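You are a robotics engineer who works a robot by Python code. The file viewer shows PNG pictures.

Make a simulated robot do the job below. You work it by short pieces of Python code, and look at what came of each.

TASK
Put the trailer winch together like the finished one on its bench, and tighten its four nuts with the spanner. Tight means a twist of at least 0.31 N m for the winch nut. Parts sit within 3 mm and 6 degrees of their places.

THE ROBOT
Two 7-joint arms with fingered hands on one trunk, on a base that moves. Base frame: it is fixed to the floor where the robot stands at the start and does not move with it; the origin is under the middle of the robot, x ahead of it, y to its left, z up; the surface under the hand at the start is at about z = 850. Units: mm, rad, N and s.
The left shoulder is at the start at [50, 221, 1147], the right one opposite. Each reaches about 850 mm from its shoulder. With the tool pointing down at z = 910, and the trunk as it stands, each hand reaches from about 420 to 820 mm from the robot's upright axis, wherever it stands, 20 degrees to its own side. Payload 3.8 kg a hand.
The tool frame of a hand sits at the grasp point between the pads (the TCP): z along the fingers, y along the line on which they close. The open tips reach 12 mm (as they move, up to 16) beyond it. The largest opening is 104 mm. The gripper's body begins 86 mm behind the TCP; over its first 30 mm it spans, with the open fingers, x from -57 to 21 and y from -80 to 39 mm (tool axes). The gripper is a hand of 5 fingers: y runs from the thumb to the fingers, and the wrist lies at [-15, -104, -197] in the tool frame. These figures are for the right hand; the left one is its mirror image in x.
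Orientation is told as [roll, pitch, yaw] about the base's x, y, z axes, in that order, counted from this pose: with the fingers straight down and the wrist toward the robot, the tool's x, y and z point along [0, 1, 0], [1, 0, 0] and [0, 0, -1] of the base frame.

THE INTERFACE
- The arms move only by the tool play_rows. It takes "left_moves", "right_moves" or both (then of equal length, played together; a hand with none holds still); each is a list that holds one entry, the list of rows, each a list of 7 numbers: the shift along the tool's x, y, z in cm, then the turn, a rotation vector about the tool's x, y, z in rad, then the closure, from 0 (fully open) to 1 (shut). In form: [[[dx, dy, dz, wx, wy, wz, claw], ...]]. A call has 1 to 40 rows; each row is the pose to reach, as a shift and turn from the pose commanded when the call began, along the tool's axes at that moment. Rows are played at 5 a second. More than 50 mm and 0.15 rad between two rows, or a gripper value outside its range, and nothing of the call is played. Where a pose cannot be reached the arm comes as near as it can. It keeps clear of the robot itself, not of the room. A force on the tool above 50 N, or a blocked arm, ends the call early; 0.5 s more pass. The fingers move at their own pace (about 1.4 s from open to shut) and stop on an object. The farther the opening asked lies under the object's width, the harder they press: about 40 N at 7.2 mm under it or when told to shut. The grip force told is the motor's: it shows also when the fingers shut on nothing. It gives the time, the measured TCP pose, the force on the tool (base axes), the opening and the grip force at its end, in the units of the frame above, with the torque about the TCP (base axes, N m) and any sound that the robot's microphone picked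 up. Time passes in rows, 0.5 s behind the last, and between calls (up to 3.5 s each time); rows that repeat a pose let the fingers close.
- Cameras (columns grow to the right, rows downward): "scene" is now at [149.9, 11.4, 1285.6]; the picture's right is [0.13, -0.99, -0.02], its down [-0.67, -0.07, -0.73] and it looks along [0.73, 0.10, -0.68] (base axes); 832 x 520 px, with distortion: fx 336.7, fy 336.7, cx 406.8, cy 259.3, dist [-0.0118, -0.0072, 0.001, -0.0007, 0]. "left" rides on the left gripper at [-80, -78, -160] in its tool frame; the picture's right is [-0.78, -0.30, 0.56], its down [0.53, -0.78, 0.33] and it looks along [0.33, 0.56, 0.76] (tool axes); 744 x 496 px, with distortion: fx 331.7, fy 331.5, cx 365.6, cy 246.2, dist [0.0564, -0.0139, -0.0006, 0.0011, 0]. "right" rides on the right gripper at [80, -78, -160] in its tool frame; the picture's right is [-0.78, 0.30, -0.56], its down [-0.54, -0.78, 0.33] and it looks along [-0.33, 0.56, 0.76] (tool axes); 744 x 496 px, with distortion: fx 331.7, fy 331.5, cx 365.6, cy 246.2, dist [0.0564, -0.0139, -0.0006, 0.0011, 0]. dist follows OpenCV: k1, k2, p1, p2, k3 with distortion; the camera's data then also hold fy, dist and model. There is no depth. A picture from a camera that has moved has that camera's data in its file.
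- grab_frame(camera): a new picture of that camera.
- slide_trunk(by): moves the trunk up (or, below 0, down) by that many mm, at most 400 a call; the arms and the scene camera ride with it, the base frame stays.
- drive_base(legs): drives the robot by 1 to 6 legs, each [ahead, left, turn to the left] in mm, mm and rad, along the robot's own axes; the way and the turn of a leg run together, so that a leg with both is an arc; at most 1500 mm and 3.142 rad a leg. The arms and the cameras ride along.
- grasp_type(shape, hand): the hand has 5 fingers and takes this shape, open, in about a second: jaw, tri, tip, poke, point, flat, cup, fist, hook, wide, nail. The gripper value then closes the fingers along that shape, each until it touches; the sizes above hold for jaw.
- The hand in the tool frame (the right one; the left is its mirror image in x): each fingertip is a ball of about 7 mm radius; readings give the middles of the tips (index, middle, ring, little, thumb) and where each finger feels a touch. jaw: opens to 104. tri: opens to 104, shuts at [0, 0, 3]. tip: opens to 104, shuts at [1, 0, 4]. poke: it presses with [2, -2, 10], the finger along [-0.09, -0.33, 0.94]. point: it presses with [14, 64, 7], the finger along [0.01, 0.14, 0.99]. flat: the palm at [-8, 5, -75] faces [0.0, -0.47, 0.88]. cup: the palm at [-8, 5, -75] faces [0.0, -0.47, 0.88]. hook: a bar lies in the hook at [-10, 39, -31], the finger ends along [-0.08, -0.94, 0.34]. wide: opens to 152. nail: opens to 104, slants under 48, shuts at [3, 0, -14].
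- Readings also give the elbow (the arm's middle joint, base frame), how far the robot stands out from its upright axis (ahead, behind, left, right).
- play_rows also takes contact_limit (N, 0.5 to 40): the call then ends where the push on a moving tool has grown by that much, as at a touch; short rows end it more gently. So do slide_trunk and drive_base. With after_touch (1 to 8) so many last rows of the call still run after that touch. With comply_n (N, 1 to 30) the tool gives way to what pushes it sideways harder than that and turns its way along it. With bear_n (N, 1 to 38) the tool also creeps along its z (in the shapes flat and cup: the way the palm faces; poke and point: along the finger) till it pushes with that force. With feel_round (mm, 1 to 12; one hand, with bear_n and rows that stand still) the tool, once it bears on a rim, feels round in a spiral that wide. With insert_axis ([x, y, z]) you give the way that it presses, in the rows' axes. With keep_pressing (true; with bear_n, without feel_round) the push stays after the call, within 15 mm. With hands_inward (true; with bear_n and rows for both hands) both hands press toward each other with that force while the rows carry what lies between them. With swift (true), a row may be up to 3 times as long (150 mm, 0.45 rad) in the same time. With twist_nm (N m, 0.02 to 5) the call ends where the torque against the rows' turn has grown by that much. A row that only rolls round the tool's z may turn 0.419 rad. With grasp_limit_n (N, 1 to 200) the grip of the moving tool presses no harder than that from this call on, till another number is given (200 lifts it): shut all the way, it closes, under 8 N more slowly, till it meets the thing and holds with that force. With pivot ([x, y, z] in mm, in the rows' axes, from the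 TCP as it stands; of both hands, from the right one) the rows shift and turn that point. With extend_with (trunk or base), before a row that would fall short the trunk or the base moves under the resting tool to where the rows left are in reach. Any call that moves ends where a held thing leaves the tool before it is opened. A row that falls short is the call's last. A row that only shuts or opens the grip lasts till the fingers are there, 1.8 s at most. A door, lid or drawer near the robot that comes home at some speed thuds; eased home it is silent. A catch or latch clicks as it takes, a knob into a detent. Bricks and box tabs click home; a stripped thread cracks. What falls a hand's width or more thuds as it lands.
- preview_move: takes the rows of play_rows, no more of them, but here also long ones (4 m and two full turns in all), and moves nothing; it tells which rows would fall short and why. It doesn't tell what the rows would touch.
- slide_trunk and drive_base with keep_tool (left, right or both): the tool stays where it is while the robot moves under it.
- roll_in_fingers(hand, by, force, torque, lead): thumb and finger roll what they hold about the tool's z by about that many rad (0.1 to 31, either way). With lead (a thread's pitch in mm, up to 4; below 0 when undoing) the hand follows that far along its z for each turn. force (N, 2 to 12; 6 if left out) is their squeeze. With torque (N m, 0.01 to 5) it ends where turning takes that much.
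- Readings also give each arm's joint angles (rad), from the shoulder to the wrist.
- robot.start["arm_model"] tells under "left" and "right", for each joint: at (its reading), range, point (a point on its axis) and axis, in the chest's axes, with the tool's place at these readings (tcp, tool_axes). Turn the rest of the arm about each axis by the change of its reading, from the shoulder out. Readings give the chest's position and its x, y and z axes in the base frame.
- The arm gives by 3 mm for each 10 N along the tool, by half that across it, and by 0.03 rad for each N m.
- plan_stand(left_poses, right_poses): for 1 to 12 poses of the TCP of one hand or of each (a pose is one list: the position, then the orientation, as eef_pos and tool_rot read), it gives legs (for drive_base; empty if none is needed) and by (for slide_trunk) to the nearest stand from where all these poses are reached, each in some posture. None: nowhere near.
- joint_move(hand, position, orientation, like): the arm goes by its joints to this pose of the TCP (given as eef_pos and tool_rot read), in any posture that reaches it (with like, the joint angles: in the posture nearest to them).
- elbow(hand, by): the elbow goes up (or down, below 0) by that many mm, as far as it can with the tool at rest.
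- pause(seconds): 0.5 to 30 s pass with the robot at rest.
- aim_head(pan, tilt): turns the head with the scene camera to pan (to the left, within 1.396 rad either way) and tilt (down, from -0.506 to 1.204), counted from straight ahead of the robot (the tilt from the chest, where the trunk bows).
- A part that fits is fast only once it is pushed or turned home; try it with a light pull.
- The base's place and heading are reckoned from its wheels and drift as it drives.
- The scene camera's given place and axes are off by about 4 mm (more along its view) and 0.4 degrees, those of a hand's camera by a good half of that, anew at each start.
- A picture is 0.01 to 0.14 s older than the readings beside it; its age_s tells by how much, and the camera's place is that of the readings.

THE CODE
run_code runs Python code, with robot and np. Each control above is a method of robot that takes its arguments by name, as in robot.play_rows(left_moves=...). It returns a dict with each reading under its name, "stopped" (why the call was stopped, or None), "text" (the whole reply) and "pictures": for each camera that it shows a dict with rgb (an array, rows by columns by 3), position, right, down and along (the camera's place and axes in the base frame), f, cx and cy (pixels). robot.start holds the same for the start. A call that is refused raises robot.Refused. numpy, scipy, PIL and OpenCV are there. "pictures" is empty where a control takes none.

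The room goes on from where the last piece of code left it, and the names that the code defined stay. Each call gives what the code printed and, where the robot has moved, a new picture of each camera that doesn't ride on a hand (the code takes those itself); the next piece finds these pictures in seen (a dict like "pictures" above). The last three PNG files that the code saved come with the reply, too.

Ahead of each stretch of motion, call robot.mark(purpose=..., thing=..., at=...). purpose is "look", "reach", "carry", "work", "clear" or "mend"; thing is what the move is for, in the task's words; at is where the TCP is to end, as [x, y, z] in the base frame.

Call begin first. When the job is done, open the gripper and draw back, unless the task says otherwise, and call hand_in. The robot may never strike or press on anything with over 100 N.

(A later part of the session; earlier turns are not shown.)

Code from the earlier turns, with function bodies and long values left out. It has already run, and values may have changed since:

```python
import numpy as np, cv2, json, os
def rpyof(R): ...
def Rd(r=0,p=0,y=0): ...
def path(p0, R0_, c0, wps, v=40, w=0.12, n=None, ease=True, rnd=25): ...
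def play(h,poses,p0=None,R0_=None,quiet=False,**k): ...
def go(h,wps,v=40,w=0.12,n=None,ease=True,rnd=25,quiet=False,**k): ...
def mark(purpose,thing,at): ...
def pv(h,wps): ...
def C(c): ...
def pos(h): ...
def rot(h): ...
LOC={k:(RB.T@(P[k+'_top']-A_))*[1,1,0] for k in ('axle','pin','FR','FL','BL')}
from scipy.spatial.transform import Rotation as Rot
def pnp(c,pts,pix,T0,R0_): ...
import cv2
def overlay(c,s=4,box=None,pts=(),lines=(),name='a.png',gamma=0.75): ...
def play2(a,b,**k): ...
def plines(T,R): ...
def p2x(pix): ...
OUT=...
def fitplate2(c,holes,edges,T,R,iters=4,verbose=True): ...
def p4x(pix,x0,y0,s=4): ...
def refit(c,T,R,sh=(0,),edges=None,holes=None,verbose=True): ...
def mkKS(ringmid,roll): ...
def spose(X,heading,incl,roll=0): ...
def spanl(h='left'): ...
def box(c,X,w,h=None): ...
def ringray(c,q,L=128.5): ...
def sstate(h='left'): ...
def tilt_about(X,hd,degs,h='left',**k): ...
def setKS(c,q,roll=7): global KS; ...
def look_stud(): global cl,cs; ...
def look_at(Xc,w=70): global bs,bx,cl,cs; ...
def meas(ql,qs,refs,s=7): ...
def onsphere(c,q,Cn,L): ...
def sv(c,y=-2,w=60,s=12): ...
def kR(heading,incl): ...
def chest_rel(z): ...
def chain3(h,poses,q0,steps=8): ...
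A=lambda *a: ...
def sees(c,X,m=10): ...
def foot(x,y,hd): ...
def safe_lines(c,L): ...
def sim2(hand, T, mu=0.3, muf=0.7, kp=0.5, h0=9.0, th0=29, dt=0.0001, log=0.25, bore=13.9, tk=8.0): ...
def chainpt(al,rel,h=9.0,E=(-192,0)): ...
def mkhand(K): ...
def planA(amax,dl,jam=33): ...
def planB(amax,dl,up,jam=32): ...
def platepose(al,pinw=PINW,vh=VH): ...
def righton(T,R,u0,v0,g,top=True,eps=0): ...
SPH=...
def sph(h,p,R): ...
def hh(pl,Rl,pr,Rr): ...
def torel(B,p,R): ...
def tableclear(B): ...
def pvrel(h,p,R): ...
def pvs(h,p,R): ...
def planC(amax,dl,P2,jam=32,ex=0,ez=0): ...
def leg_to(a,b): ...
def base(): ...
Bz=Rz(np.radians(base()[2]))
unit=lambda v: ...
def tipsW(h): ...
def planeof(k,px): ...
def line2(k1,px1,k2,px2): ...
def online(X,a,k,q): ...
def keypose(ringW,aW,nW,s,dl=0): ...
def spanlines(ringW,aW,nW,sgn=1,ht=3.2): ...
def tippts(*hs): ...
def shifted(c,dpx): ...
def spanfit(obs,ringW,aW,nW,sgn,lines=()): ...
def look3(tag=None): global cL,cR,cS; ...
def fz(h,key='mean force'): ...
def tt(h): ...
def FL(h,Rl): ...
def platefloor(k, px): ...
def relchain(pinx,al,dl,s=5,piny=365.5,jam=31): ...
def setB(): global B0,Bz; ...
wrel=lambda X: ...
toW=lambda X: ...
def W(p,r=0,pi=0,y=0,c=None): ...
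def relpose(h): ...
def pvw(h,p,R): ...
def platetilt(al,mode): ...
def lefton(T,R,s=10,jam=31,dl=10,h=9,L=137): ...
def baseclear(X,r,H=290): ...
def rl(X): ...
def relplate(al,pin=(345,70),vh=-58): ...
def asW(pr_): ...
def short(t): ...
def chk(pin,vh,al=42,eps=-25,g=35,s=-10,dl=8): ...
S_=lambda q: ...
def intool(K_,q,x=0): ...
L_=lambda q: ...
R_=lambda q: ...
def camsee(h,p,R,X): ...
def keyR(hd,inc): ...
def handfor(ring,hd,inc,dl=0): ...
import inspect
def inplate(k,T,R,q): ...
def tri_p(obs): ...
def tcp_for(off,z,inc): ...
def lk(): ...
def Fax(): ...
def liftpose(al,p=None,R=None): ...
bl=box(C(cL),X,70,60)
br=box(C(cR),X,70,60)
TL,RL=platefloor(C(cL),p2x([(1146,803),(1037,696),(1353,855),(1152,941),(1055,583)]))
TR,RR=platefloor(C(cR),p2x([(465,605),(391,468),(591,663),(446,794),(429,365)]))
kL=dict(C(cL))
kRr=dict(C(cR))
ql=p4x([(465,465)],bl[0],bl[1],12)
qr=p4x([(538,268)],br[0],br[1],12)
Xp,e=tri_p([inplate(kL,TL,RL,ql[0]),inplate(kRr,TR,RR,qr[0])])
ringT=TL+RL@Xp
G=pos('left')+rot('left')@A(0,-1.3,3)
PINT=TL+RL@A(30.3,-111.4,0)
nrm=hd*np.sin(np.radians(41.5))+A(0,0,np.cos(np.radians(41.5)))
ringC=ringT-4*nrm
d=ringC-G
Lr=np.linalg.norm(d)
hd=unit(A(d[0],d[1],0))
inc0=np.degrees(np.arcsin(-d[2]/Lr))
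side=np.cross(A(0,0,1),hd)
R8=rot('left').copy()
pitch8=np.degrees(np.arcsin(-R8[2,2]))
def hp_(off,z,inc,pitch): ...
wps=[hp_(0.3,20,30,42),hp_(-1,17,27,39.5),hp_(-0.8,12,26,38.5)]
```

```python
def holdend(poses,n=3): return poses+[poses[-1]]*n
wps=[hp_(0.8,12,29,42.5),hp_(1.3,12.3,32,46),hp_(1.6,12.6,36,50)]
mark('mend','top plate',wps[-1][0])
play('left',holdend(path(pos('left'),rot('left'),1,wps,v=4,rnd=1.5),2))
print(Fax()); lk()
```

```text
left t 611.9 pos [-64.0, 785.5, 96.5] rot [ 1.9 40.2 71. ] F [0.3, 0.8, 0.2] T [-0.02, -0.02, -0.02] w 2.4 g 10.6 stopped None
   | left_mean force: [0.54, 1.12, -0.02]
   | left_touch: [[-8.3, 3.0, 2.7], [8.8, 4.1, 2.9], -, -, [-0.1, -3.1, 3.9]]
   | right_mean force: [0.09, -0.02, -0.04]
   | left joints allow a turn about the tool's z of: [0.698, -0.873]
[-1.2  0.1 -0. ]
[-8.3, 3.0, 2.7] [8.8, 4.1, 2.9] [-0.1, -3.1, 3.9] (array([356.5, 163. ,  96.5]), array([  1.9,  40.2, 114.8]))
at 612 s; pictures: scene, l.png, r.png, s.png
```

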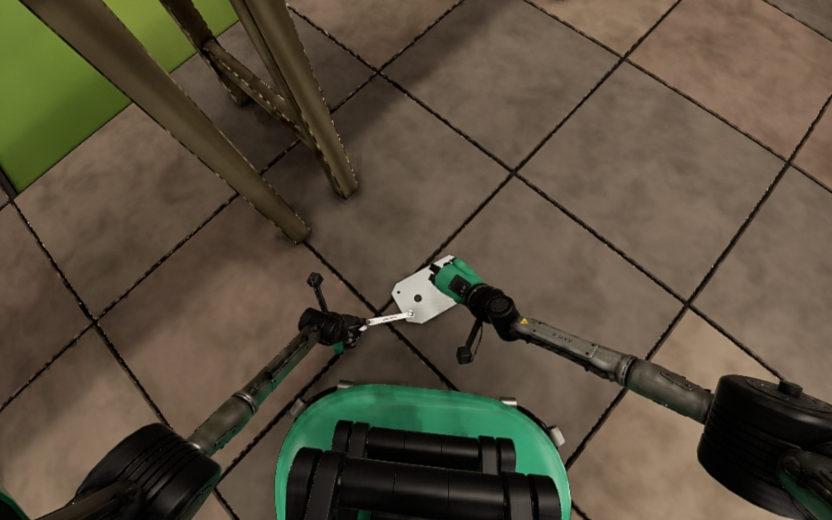

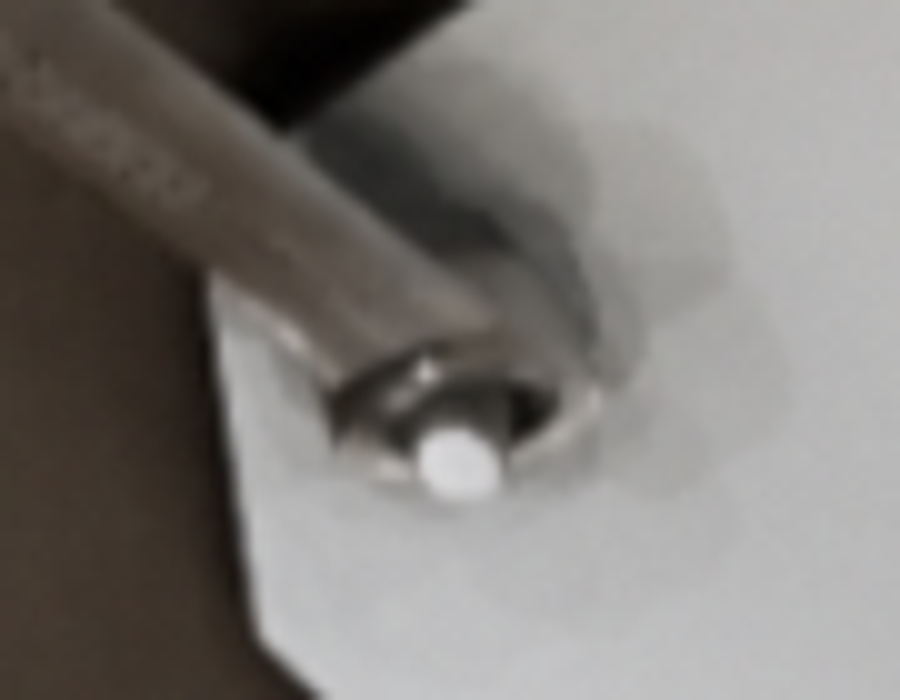

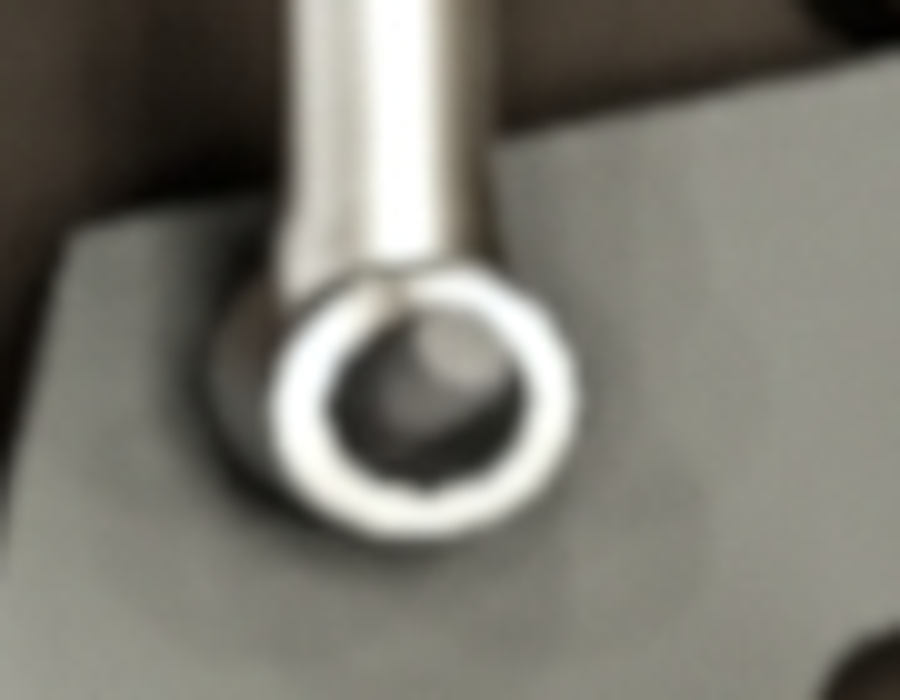

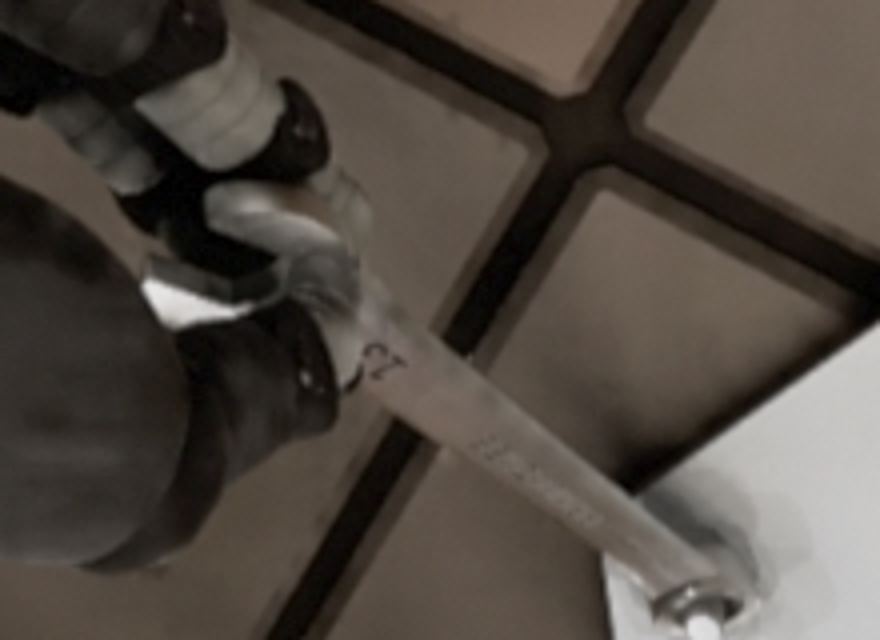

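```python
wps=[hp_(1.8,13,38.5,52),hp_(1.8,13.3,41,54)]
mark('mend','top plate',wps[-1][0])
play('left',holdend(path(pos('left'),rot('left'),1,wps,v=4,rnd=1.5),2))
print(Fax()); lk()
```

```text
left t 613.6 pos [-71.0, 778.0, 107.0] rot [ 1.7 35.9 71.6] F [-0.9, 1.8, -0.1] T [-0.02, 0.04, -0.01] w 1.3 g 10.6 stopped None
   | left_mean force: [0.13, 1.52, -0.25]
   | left_touch: [[-7.8, 3.1, 2.3], [10.1, 3.6, 2.8], -, -, [0.5, -3.2, 3.6]]
   | right_mean force: [-0.08, -0.14, 0.12]
   | left joints allow a turn about the tool's z of: [0.873, -1.047]
[-1.5 -0.4 -0.2]
[-7.8, 3.1, 2.3] [10.1, 3.6, 2.8] [0.5, -3.2, 3.6] (array([356.6, 152.7, 107. ]), array([  1.7,  35.9, 115.5]))
at 614 s; pictures: scene, l.png, r.png, s.png
```

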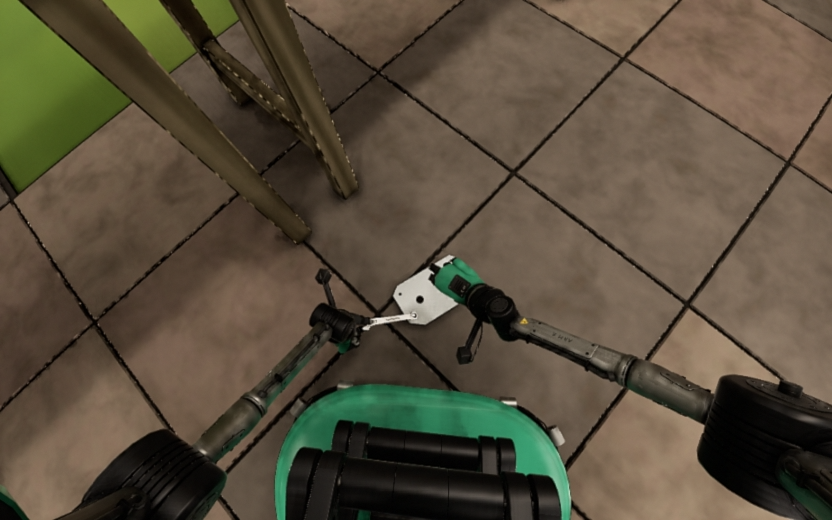

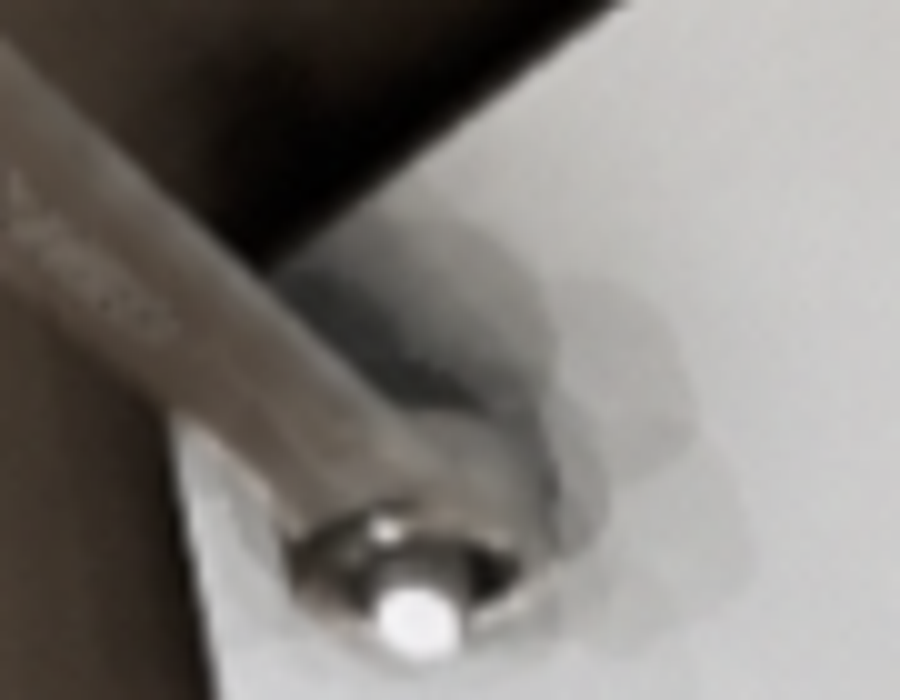

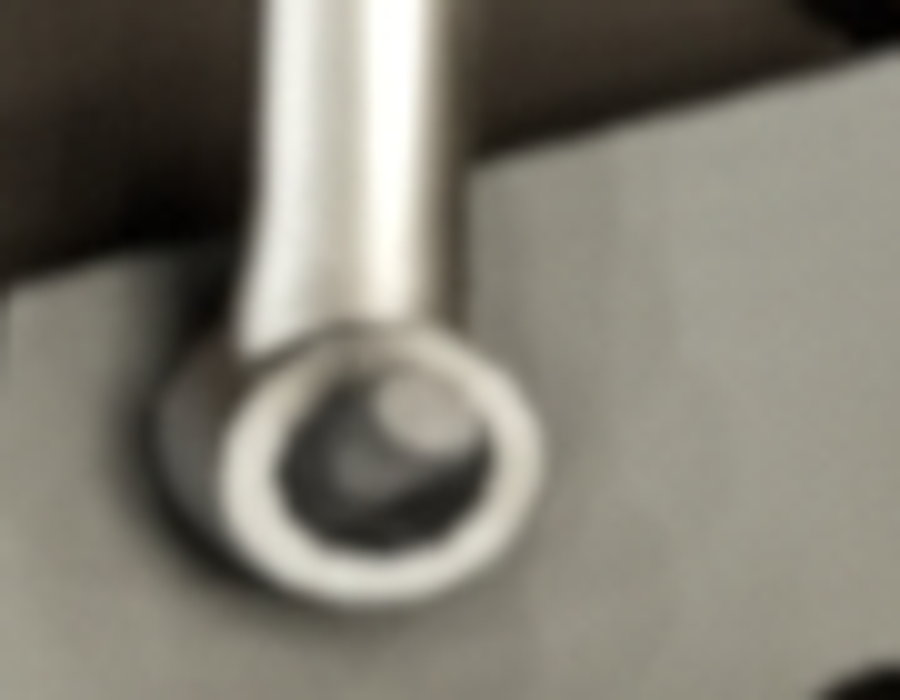

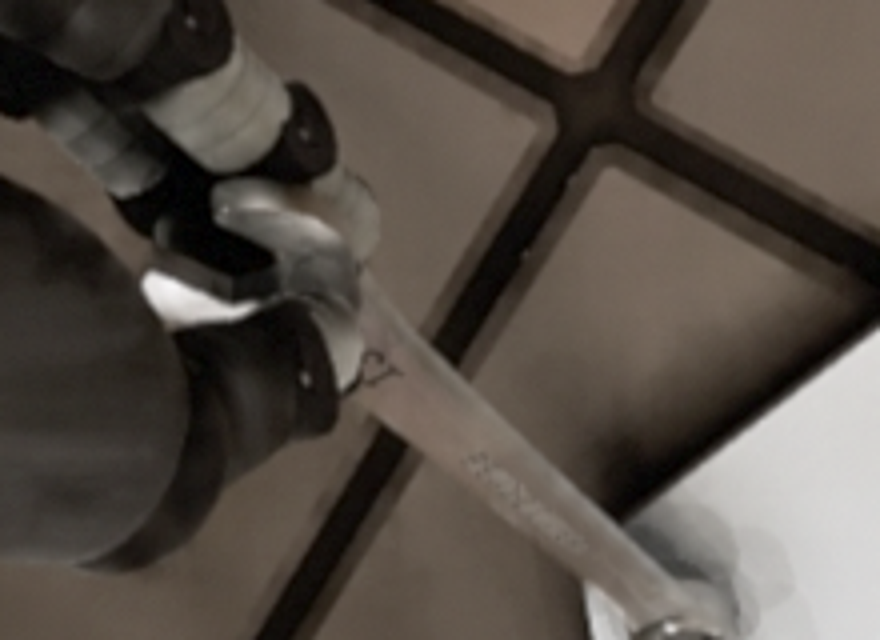

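```python
overlay(C(cR),4,(70,140,330,440),name='r.png');overlay(C(cL),3,(400,280,744,496),name='l.png')
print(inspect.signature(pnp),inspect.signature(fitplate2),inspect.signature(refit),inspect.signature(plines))
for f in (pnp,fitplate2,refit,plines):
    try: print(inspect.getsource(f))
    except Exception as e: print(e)
```

```text
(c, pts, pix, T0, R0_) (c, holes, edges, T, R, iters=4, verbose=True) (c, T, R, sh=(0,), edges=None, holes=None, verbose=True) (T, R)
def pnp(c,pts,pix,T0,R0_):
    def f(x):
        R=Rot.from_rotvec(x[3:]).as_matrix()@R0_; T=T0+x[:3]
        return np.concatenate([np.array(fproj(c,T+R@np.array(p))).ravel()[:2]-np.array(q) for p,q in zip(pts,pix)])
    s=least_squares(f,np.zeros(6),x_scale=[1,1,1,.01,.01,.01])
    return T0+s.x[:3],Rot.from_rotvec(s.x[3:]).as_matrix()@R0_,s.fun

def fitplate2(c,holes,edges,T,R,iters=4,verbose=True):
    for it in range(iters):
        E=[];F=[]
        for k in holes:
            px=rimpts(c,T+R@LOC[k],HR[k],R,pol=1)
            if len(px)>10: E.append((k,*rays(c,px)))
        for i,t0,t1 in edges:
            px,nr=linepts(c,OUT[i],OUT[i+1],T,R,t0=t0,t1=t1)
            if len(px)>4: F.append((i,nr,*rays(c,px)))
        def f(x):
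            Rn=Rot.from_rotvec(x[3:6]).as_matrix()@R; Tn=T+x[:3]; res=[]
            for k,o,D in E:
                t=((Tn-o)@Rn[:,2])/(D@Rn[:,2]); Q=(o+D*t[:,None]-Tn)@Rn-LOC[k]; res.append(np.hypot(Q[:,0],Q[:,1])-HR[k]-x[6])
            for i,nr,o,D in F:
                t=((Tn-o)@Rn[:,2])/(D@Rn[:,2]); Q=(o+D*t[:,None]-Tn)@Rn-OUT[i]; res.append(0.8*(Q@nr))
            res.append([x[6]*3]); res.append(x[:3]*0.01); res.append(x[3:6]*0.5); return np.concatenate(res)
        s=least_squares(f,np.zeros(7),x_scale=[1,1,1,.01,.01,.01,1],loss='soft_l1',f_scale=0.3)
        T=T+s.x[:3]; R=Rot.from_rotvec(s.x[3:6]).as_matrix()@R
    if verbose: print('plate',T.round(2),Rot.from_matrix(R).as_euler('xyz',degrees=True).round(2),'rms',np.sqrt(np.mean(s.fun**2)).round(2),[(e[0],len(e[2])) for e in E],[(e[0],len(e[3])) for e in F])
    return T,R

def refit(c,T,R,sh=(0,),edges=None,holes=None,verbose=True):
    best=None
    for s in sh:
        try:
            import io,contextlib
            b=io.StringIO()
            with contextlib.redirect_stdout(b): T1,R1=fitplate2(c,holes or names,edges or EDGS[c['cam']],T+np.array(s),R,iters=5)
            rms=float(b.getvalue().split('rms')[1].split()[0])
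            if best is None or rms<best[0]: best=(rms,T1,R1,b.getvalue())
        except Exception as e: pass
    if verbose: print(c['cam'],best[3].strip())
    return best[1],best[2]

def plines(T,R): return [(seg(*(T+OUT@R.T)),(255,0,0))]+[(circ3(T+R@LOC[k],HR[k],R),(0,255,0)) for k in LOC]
at 614 s; pictures: r.png, l.png
```

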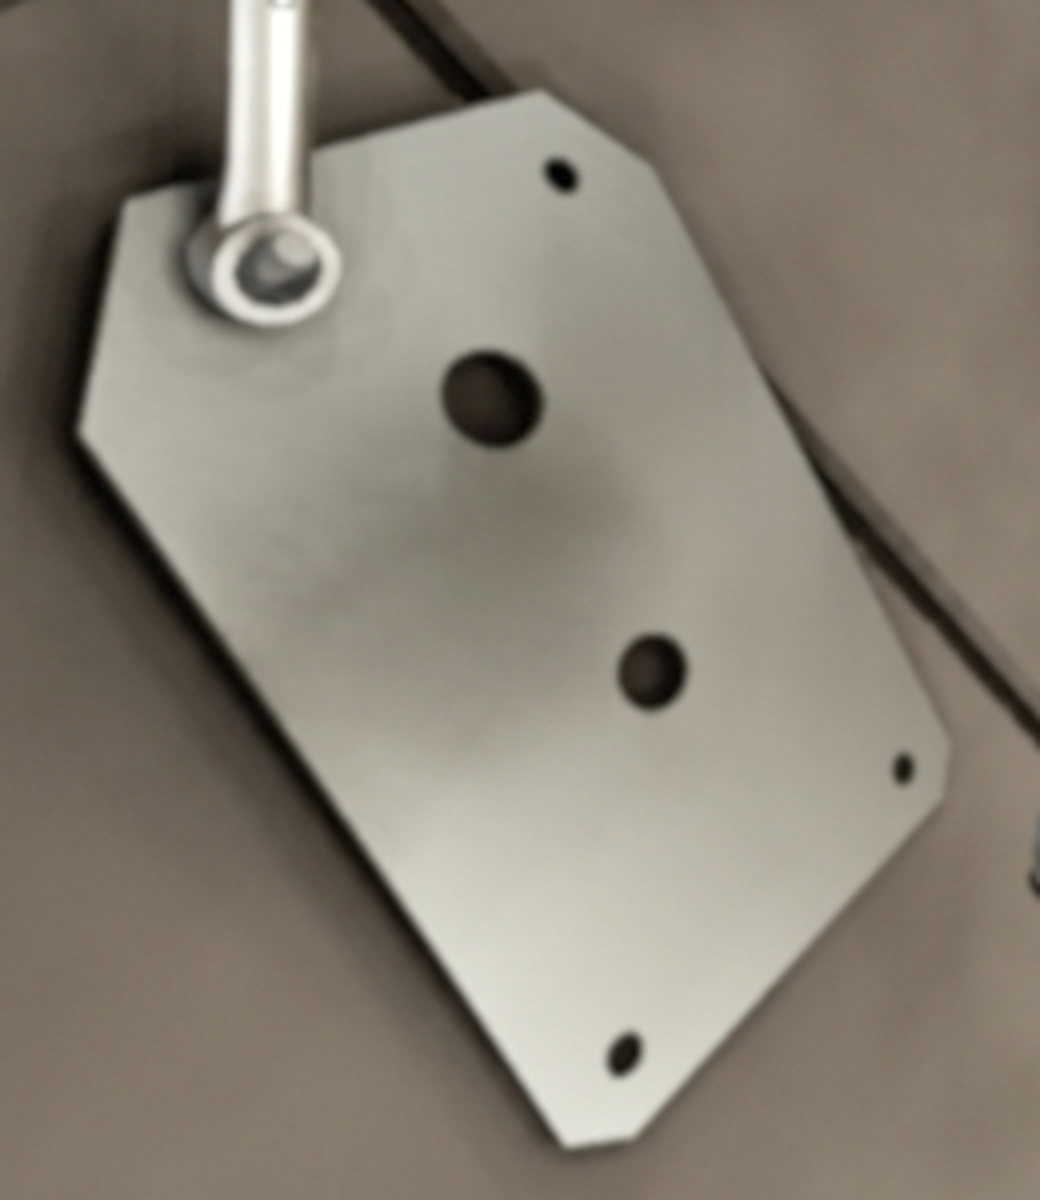

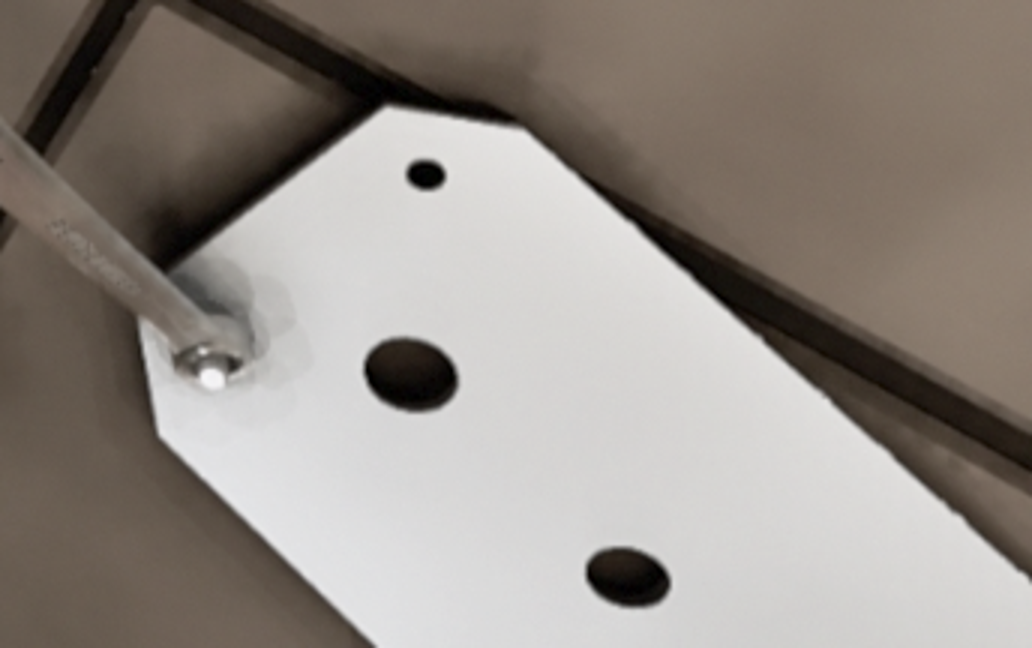

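```python
HN=('axle','pin','FL','BL','FR')
def ppose(c,pix,T0,R0_,names=HN):
    T,R,res=pnp(C(c),[LOC[n] for n in names],pix,T0,R0_)
    E1=T+R@A(55,80.3,-4);E2=T+R@A(-55,80.3,-4)
    print('res',np.abs(res).max().round(2),'pin rel',wrel(T+R@A(31,-112,0)).round(1),'alpha',np.degrees(np.arcsin(-R[2,1])).round(1),'roll',np.degrees(np.arcsin(R[2,0])).round(1),'vh',(np.degrees(np.arctan2(R[1,0],R[0,0]))+90+43.83).round(1),'edge z',E1[2].round(1),E2[2].round(1))
    return T,R
T1,R1=ppose(cR,p4x([(652,672),(492,398),(903,769),(625,1054),(561,175)],70,140,4),TR,RR)
T2,R2=fitplate2(C(cR),list(HN),[(i,0.1,0.9) for i in range(len(OUT)-1)],T1,R1)
print(wrel(T2+R2@A(31,-112,0)),np.degrees(np.arcsin(-R2[2,1])),np.degrees(np.arcsin(R2[2,0])),(T2+R2@A(55,80.3,-4))[2],(T2+R2@A(-55,80.3,-4))[2])
print(OUT)
```

```text
res 0.23 pin rel [390.4  44.7  12.7] alpha 2.6 roll 0.1 vh 306.7 edge z 0.2 0.0
plate [-104.63  561.75    7.76] [ -2.79  -0.04 172.96] rms 0.18 [('axle', 48), ('pin', 48), ('FL', 48), ('BL', 48), ('FR', 48)] [(0, 24), (1, 24), (2, 18), (3, 24), (4, 17), (5, 24), (6, 24), (7, 24)]
[390.28  44.43  13.23] 2.785622413458721 0.042593229681496085 -0.09590535796606758 -0.17767848110436013
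[[  66.3   70.5    0. ]
 [  66.3  -95.     0. ]
 [  39.7 -129.2    0. ]
 [ -48.2 -129.2    0. ]
 [ -66.3 -105.     0. ]
 [ -66.3   70.5    0. ]
 [ -55.5   80.3    0. ]
 [  55.5   80.3    0. ]
 [  66.3   70.5    0. ]]
at 614 s; pictures: none, as the robot has not moved
```

```python
al0=2.7
uP=unit(R2[:,0]*A(1,1,0)); EP=T2+R2@A(0,80.3,-4); EP[2]=0
pH,RH=pos('left').copy(),rot('left').copy(); GH=pH+RH@A(0,-1.3,3)
Tj,Rj=T2.copy(),R2.copy()
print('G in plate',((GH-Tj)@Rj).round(1))
def Qal(al): return Rot.from_rotvec(-uP*np.radians(al-al0)).as_matrix()
def liftpose(al,dd=None):
    dd=-7*min(1,(al-al0)/12) if dd is None else dd
    Q=Qal(al); g=EP+Q@(GH-EP); R=Q@RH@Rot.from_euler('x',-dd,degrees=True).as_matrix()
    return g-R@A(0,-1.3,3),R
def plateat(al): Q=Qal(al); return EP+Q@(Tj-EP),Q@Rj
for a in (2.7,10,20,30,42): print(a,wrel(liftpose(a)[0]).round(1),np.degrees(rpyof(Bz.T@liftpose(a)[1])).round(1),np.degrees(np.arcsin(-liftpose(a)[1][2,2])).round(1))
print(short(pv('left',[liftpose(a) for a in (5,10,15,20,25,30,36,42)])))
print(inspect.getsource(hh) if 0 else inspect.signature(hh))
```

```text
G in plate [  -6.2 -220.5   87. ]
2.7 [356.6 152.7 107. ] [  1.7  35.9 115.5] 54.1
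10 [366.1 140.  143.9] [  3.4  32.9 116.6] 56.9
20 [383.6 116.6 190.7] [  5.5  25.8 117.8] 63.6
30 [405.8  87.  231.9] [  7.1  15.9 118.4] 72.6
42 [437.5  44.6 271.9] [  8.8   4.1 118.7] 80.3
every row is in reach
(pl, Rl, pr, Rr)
at 614 s; pictures: scene
```

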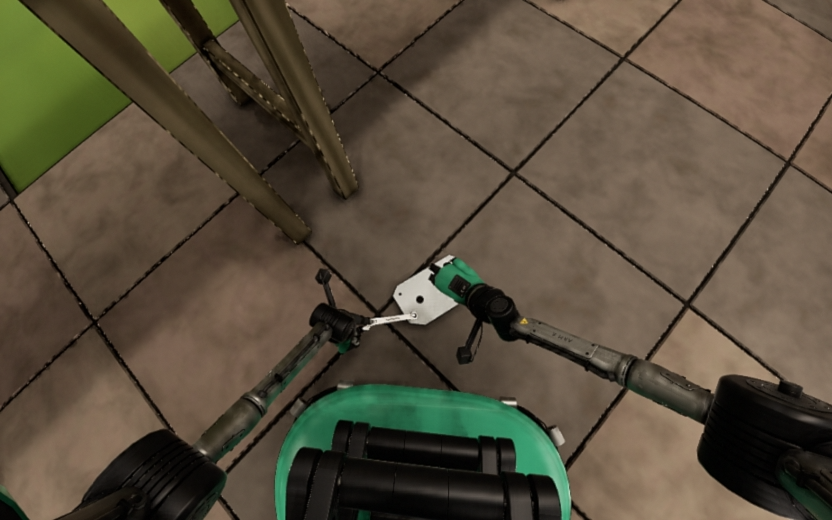

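```python
mark('mend','top plate',liftpose(18)[0])
play('left',holdend(path(pos('left'),rot('left'),1,[(*liftpose(a),None) for a in (6,10,14,18)],v=9,rnd=3),2))
print(Fax()); look3(); overlay(C(cR),2,None,lines=plines(*plateat(18)),name='r.png');overlay(C(cL),2,None,lines=plines(*plateat(18)),name='l.png');overlay(C(cL),5,(330,260,530,420),name='s.png')
```

```text
left t 616.6 pos [-74.6, 739.3, 182.2] rot [ 5.3 27.7 73.8] F [0.4, 0.1, 0.2] T [0.04, -0.04, -0.01] w 1.3 g 11.3 stopped None
   | left_mean force: [0.21, 1.28, -0.12]
   | left_touch: [[-8.5, 2.1, 3.6], [8.1, 2.6, 3.7], -, -, [-1.4, -3.9, 4.2]]
   | right_mean force: [-0.16, 0.44, 0.06]
   | left joints allow a turn about the tool's z of: [2.094, -1.047]
[-1.3 -0.3 -0.1]
at 617 s; pictures: scene, r.png, l.png, s.png
```

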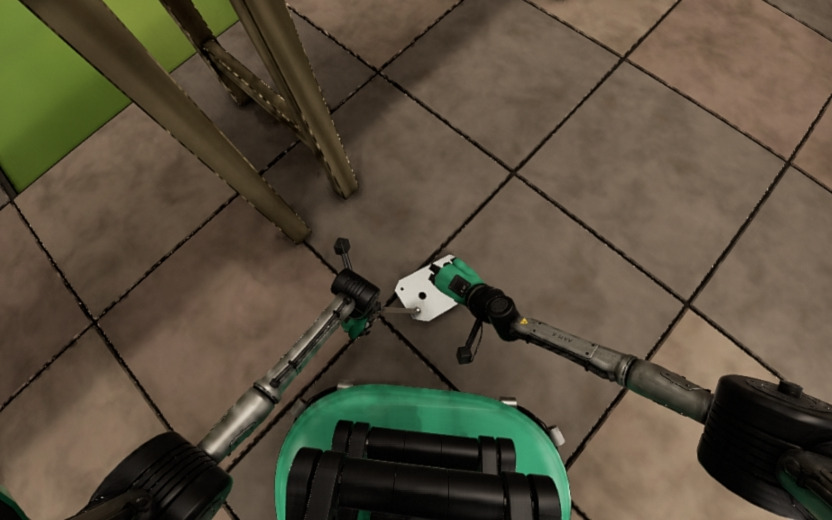

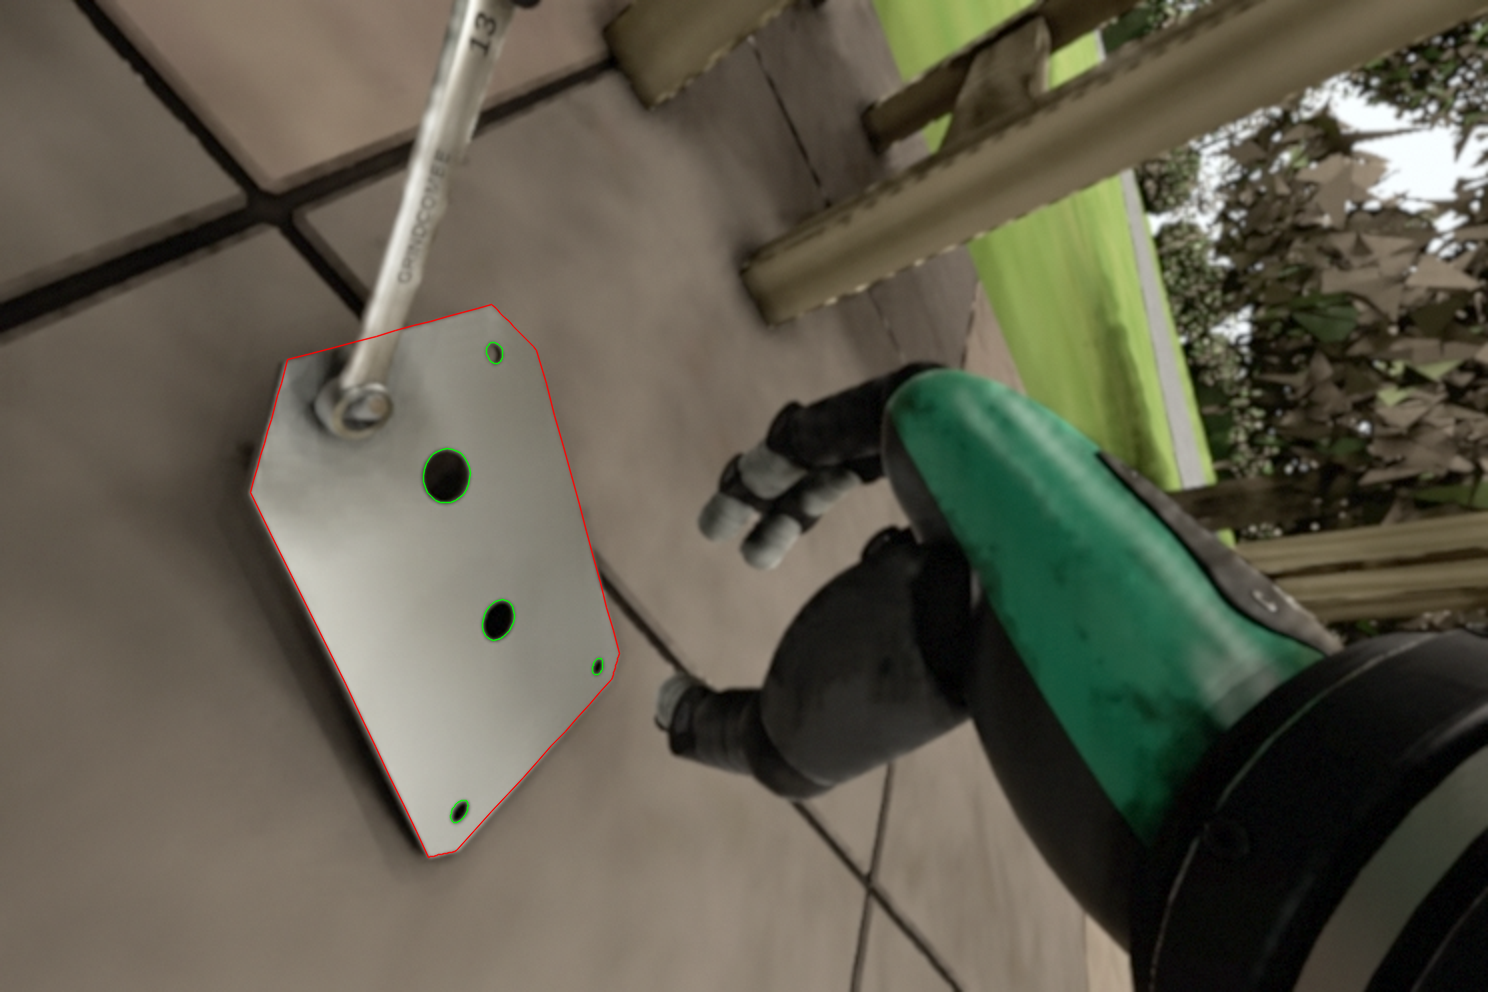

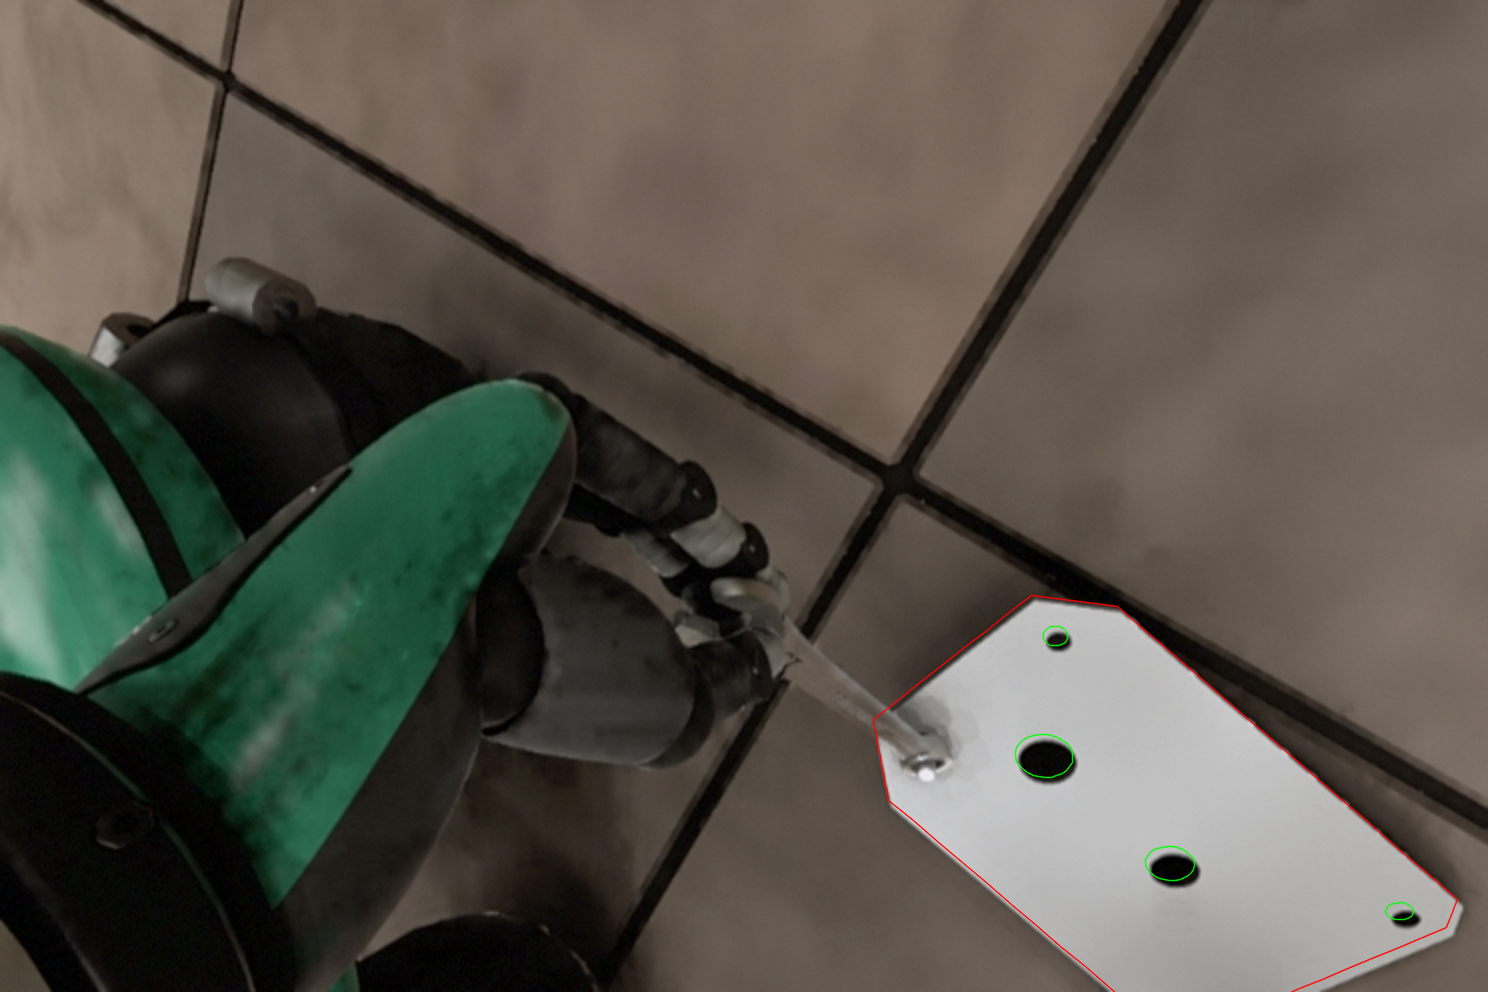

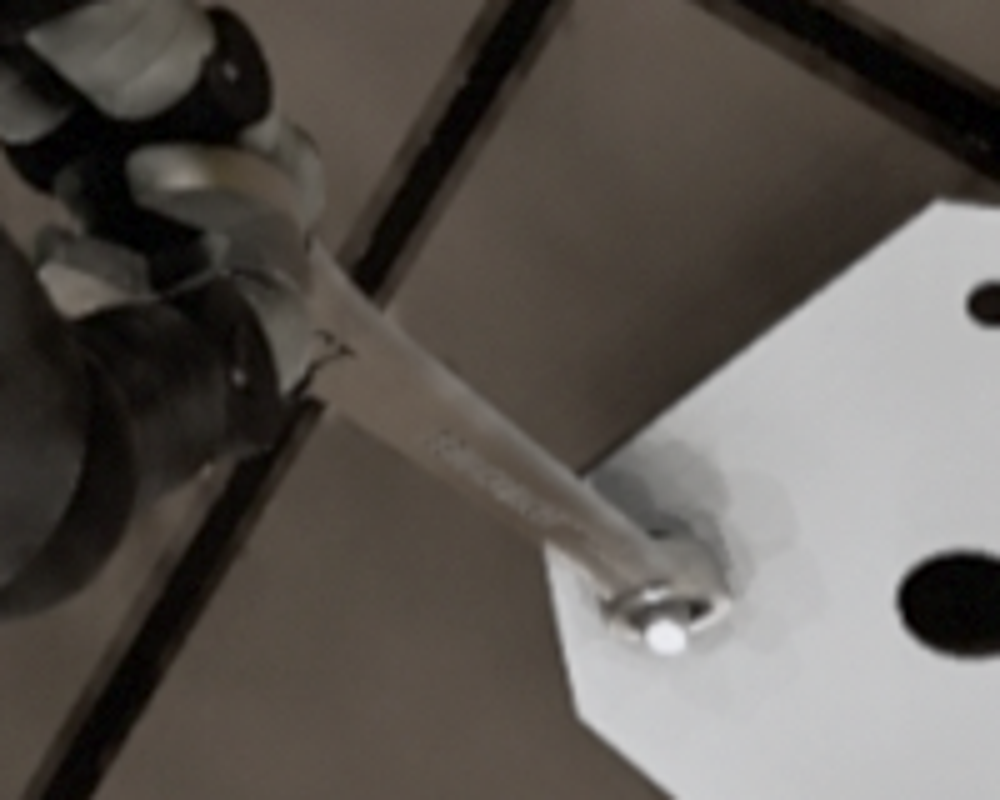

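```python
for al in (36,42,46):
    T_,R_=plateat(al)
    g=righton(T_,R_,46,-79,35,True,-25); pl=liftpose(al)
    pre=(g[0]-40*(R_[:,1]*0.75-R_[:,0]*0.66),g[1])
    print(al,wrel(g[0]).round(1),np.degrees(rpyof(Bz.T@g[1])).round(1),'pre',wrel(pre[0]).round(1),'hh',hh(*pl,*g),hh(*pl,*pre),hh(*pl,pos('right'),rot('right')))
```

```text
36 [414.9 -16.1  97.7] [-23.4  31.9 143.4] pre [379.2 -12.5 115.4] hh 52.158296616709094 54.75089464898036 48.66278903680433
42 [421.4 -24.8 110.6] [-25.3  26.1 142.5] pre [386.9 -22.8 130.7] hh 52.158296616709094 54.75089464898035 32.61110614672016
46 [426.2 -31.3 118.6] [-26.5  22.3 142. ] pre [392.6 -30.4 140.2] hh 52.15829661670901 54.75089464898031 26.01915271052583
at 617 s; pictures: none, as the robot has not moved
```

```python
print(SPH)
from matplotlib.path import Path as MP
```

```text
[[   6.   10.    4.    8.]
 [ -11.   10.    4.    8.]
 [ -27.   10.    0.    8.]
 [ -42.   12.  -12.    8.]
 [   8.   35.  -22.   11.]
 [ -11.   37.  -22.   11.]
 [ -28.   35.  -25.   11.]
 [ -45.   30.  -35.   10.]
 [   8.   28.  -65.   13.]
 [ -11.   28.  -65.   13.]
 [ -30.   28.  -67.   13.]
 [ -46.   24.  -72.   12.]
 [   0.  -12.    3.    9.]
 [   4.  -35.  -28.   13.]
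 [   2.  -45.  -70.   22.]
 [ -17.  -15. -100.   40.]
 [ -15.  -55. -140.   40.]
 [ -15. -104. -197.   45.]
 [  80.  -78. -160.   24.]
 [  45.  -85. -170.   15.]]
Traceback (most recent call last):
  File "code320", line 2, in <module>
    from matplotlib.path import Path as MP
ModuleNotFoundError: No module named 'matplotlib'
at 617 s; pictures: none, as the robot has not moved
```

```python
gu,gv=np.meshgrid(np.arange(-66,67,4.),np.arange(-129,81,4.))
PG=np.array([(a,b,-2) for a,b in zip(gu.ravel(),gv.ravel()) if cv2.pointPolygonTest(OUT[:-1,:2].astype(np.float32),(float(a),float(b)),False)>=0])
def objpts(al):
    T_,R_=plateat(al); rc=T_+R_@A(31,-112,9); g=EP+Qal(al)@(GH-EP)
    return np.r_[T_+PG@R_.T,np.linspace(rc,g,20)]
def tipsph(p,R,c):
    o=52*(1-c)+7
    Q=np.array([[8,o,3,8],[-10,o,4,8],[0,-o,3,8],[8,o+6,-15,9],[-10,o+6,-15,9],[0,-o-6,-12,10]],float)
    return p+Q[:,:3]@R.T,Q[:,3]
def clr(p,R,c,al):
    X=objpts(al); a,ra=sph('right',p,R); b,rb=tipsph(p,R,c)
    f=lambda a,ra:(np.linalg.norm(a[:,None]-X[None],axis=2)-ra[:,None]).min()-2
    return round(f(a,ra)),round(f(b,rb)),round(hh(*liftpose(al),p,R)),round(baseclear(wrel(a),ra))
AL=40
T_,R_=plateat(AL)
g=righton(T_,R_,46,-79,35,True,-25); pre=(g[0]-40*(R_[:,1]*0.75-R_[:,0]*0.66),g[1])
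via=asW((A(410,-60,200),Rd(-20,10,100)))
for wps in ([(*pre,0.6),(*g,0.6)],[(*via,0.6),(*pre,0.6),(*g,0.6)]):
    ps=path(pos('right'),rot('right'),0.6,wps,v=20,w=0.12)
    print([clr(p,R,c,AL) for p,R,c in ps])
    print(short(pv('right',[w[:2] for w in wps])))
```

```text
[(32, 35, 37, 68), (23, 26, 36, 64), (13, 17, 37, 59), (6, 8, 36, 57), (2, 3, 32, 55), (-1, 3, 28, 52), (-3, -2, 28, 50), (-6, -4, 33, 50), (-3, -3, 39, 51), (-3, -7, 41, 53), (0, -2, 43, 55), (-3, 8, 47, 59), (-5, 15, 51, 65), (-3, 17, 52, 75), (-5, 15, 51, 86), (-5, 13, 52, 96), (-5, 12, 52, 100)]
every row is in reach
[(33, 36, 37, 68), (28, 30, 38, 64), (25, 28, 39, 61), (28, 29, 36, 58), (32, 35, 33, 56), (34, 37, 32, 56), (32, 38, 35, 56), (28, 34, 36, 52), (21, 29, 32, 50), (19, 22, 34, 50), (13, 14, 42, 53), (11, 11, 44, 57), (1, 14, 49, 64), (-4, 16, 53, 74), (-5, 15, 51, 86), (-5, 13, 52, 96), (-5, 12, 52, 100)]
every row is in reach
at 617 s; pictures: scene
```

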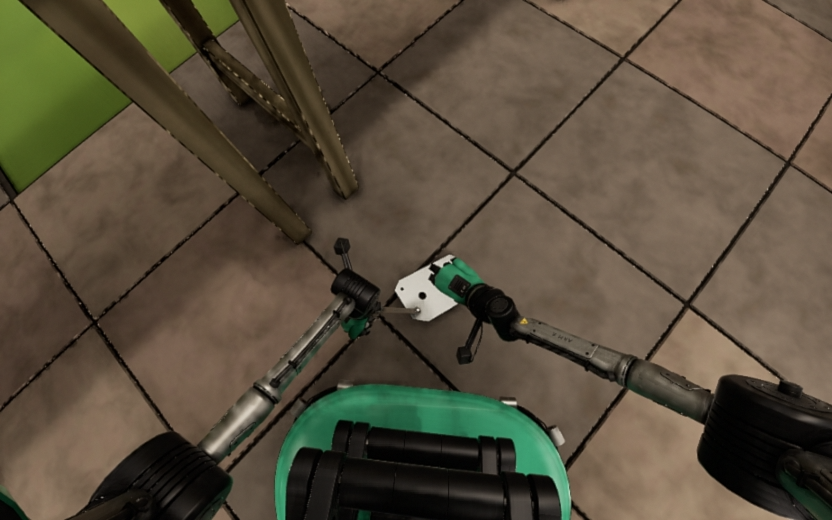

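```python
wl=[(*liftpose(a),None) for a in (22,26,30,35,40)]; wr=[(*via,0.6)]
a=path(pos('left'),rot('left'),1,wl,v=9,rnd=3); b=path(pos('right'),rot('right'),0.6,wr,n=len(a))
print(len(a),[round(hh(x[0],x[1],y[0],y[1])) for x,y in zip(a,b)])
t=play2(a,b,dry=True); print(t[:300])
if t.startswith('every row'):
    mark('mend','top plate',wl[-1][0]); play2(holdend(a,2),holdend(b,2))
    look3(); overlay(C(cR),2,None,lines=plines(*plateat(40)),name='r.png');overlay(C(cL),2,None,lines=plines(*plateat(40)),name='l.png');overlay(C(cL),5,(330,260,530,420),name='s.png')
```

```text
16 [102, 96, 89, 82, 76, 71, 67, 65, 60, 54, 49, 44, 39, 36, 35, 35]
every row is in reach
left fingertips at the last pose, as now bent (base frame): [[-77.0, 657.0, 261.0], [-93.0, 662.0, 263.0], [-101.0, 661.0, 335.0], [-112.0, 662.0, 342.0], [-90.0, 645.0, 265.0]]
right fingertips at the last pose, as now bent (base frame): [[-170.0, 614.0, 188.0], [-156.0, 605.0
left t 620.5 pos [-87.2, 652.8, 266.4] rot [ 8.5  6.3 74.9] F [-0.4, 1.1, 0.8] T [-0.01, 0.0, -0.04] w 1.4 g 11.0 stopped None
   | left_mean force: [-0.27, 1.2, 0.1]
   | left_touch: [[-7.7, 0.9, 2.6], [9.7, 3.2, 3.0], -, -, [0.2, -4.2, 4.4]]
   | right_mean force: [-0.26, 0.24, -0.2]
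   | left joints allow a turn about the tool's z of: [6.283, -0.698]
   | right joints allow a turn about the tool's z of: [1.745, -0.175]
right t 620.5 pos [-179.1, 588.1, 198.9] rot [-20.3  10.3  56.2] F [0.1, -0.1, 0.2] T [0.03, 0.02, 0.0] w 40.7 g 0.0 stopped None
   | left_mean force: [-0.27, 1.2, 0.1]
   | left_touch: [[-7.7, 0.9, 2.6], [9.7, 3.2, 3.0], -, -, [0.2, -4.2, 4.4]]
   | right_mean force: [-0.26, 0.24, -0.2]
   | left joints allow a turn about the tool's z of: [6.283, -0.698]
   | right joints allow a turn about the tool's z of: [1.745, -0.175]
at 620 s; pictures: scene, r.png, l.png, s.png
```

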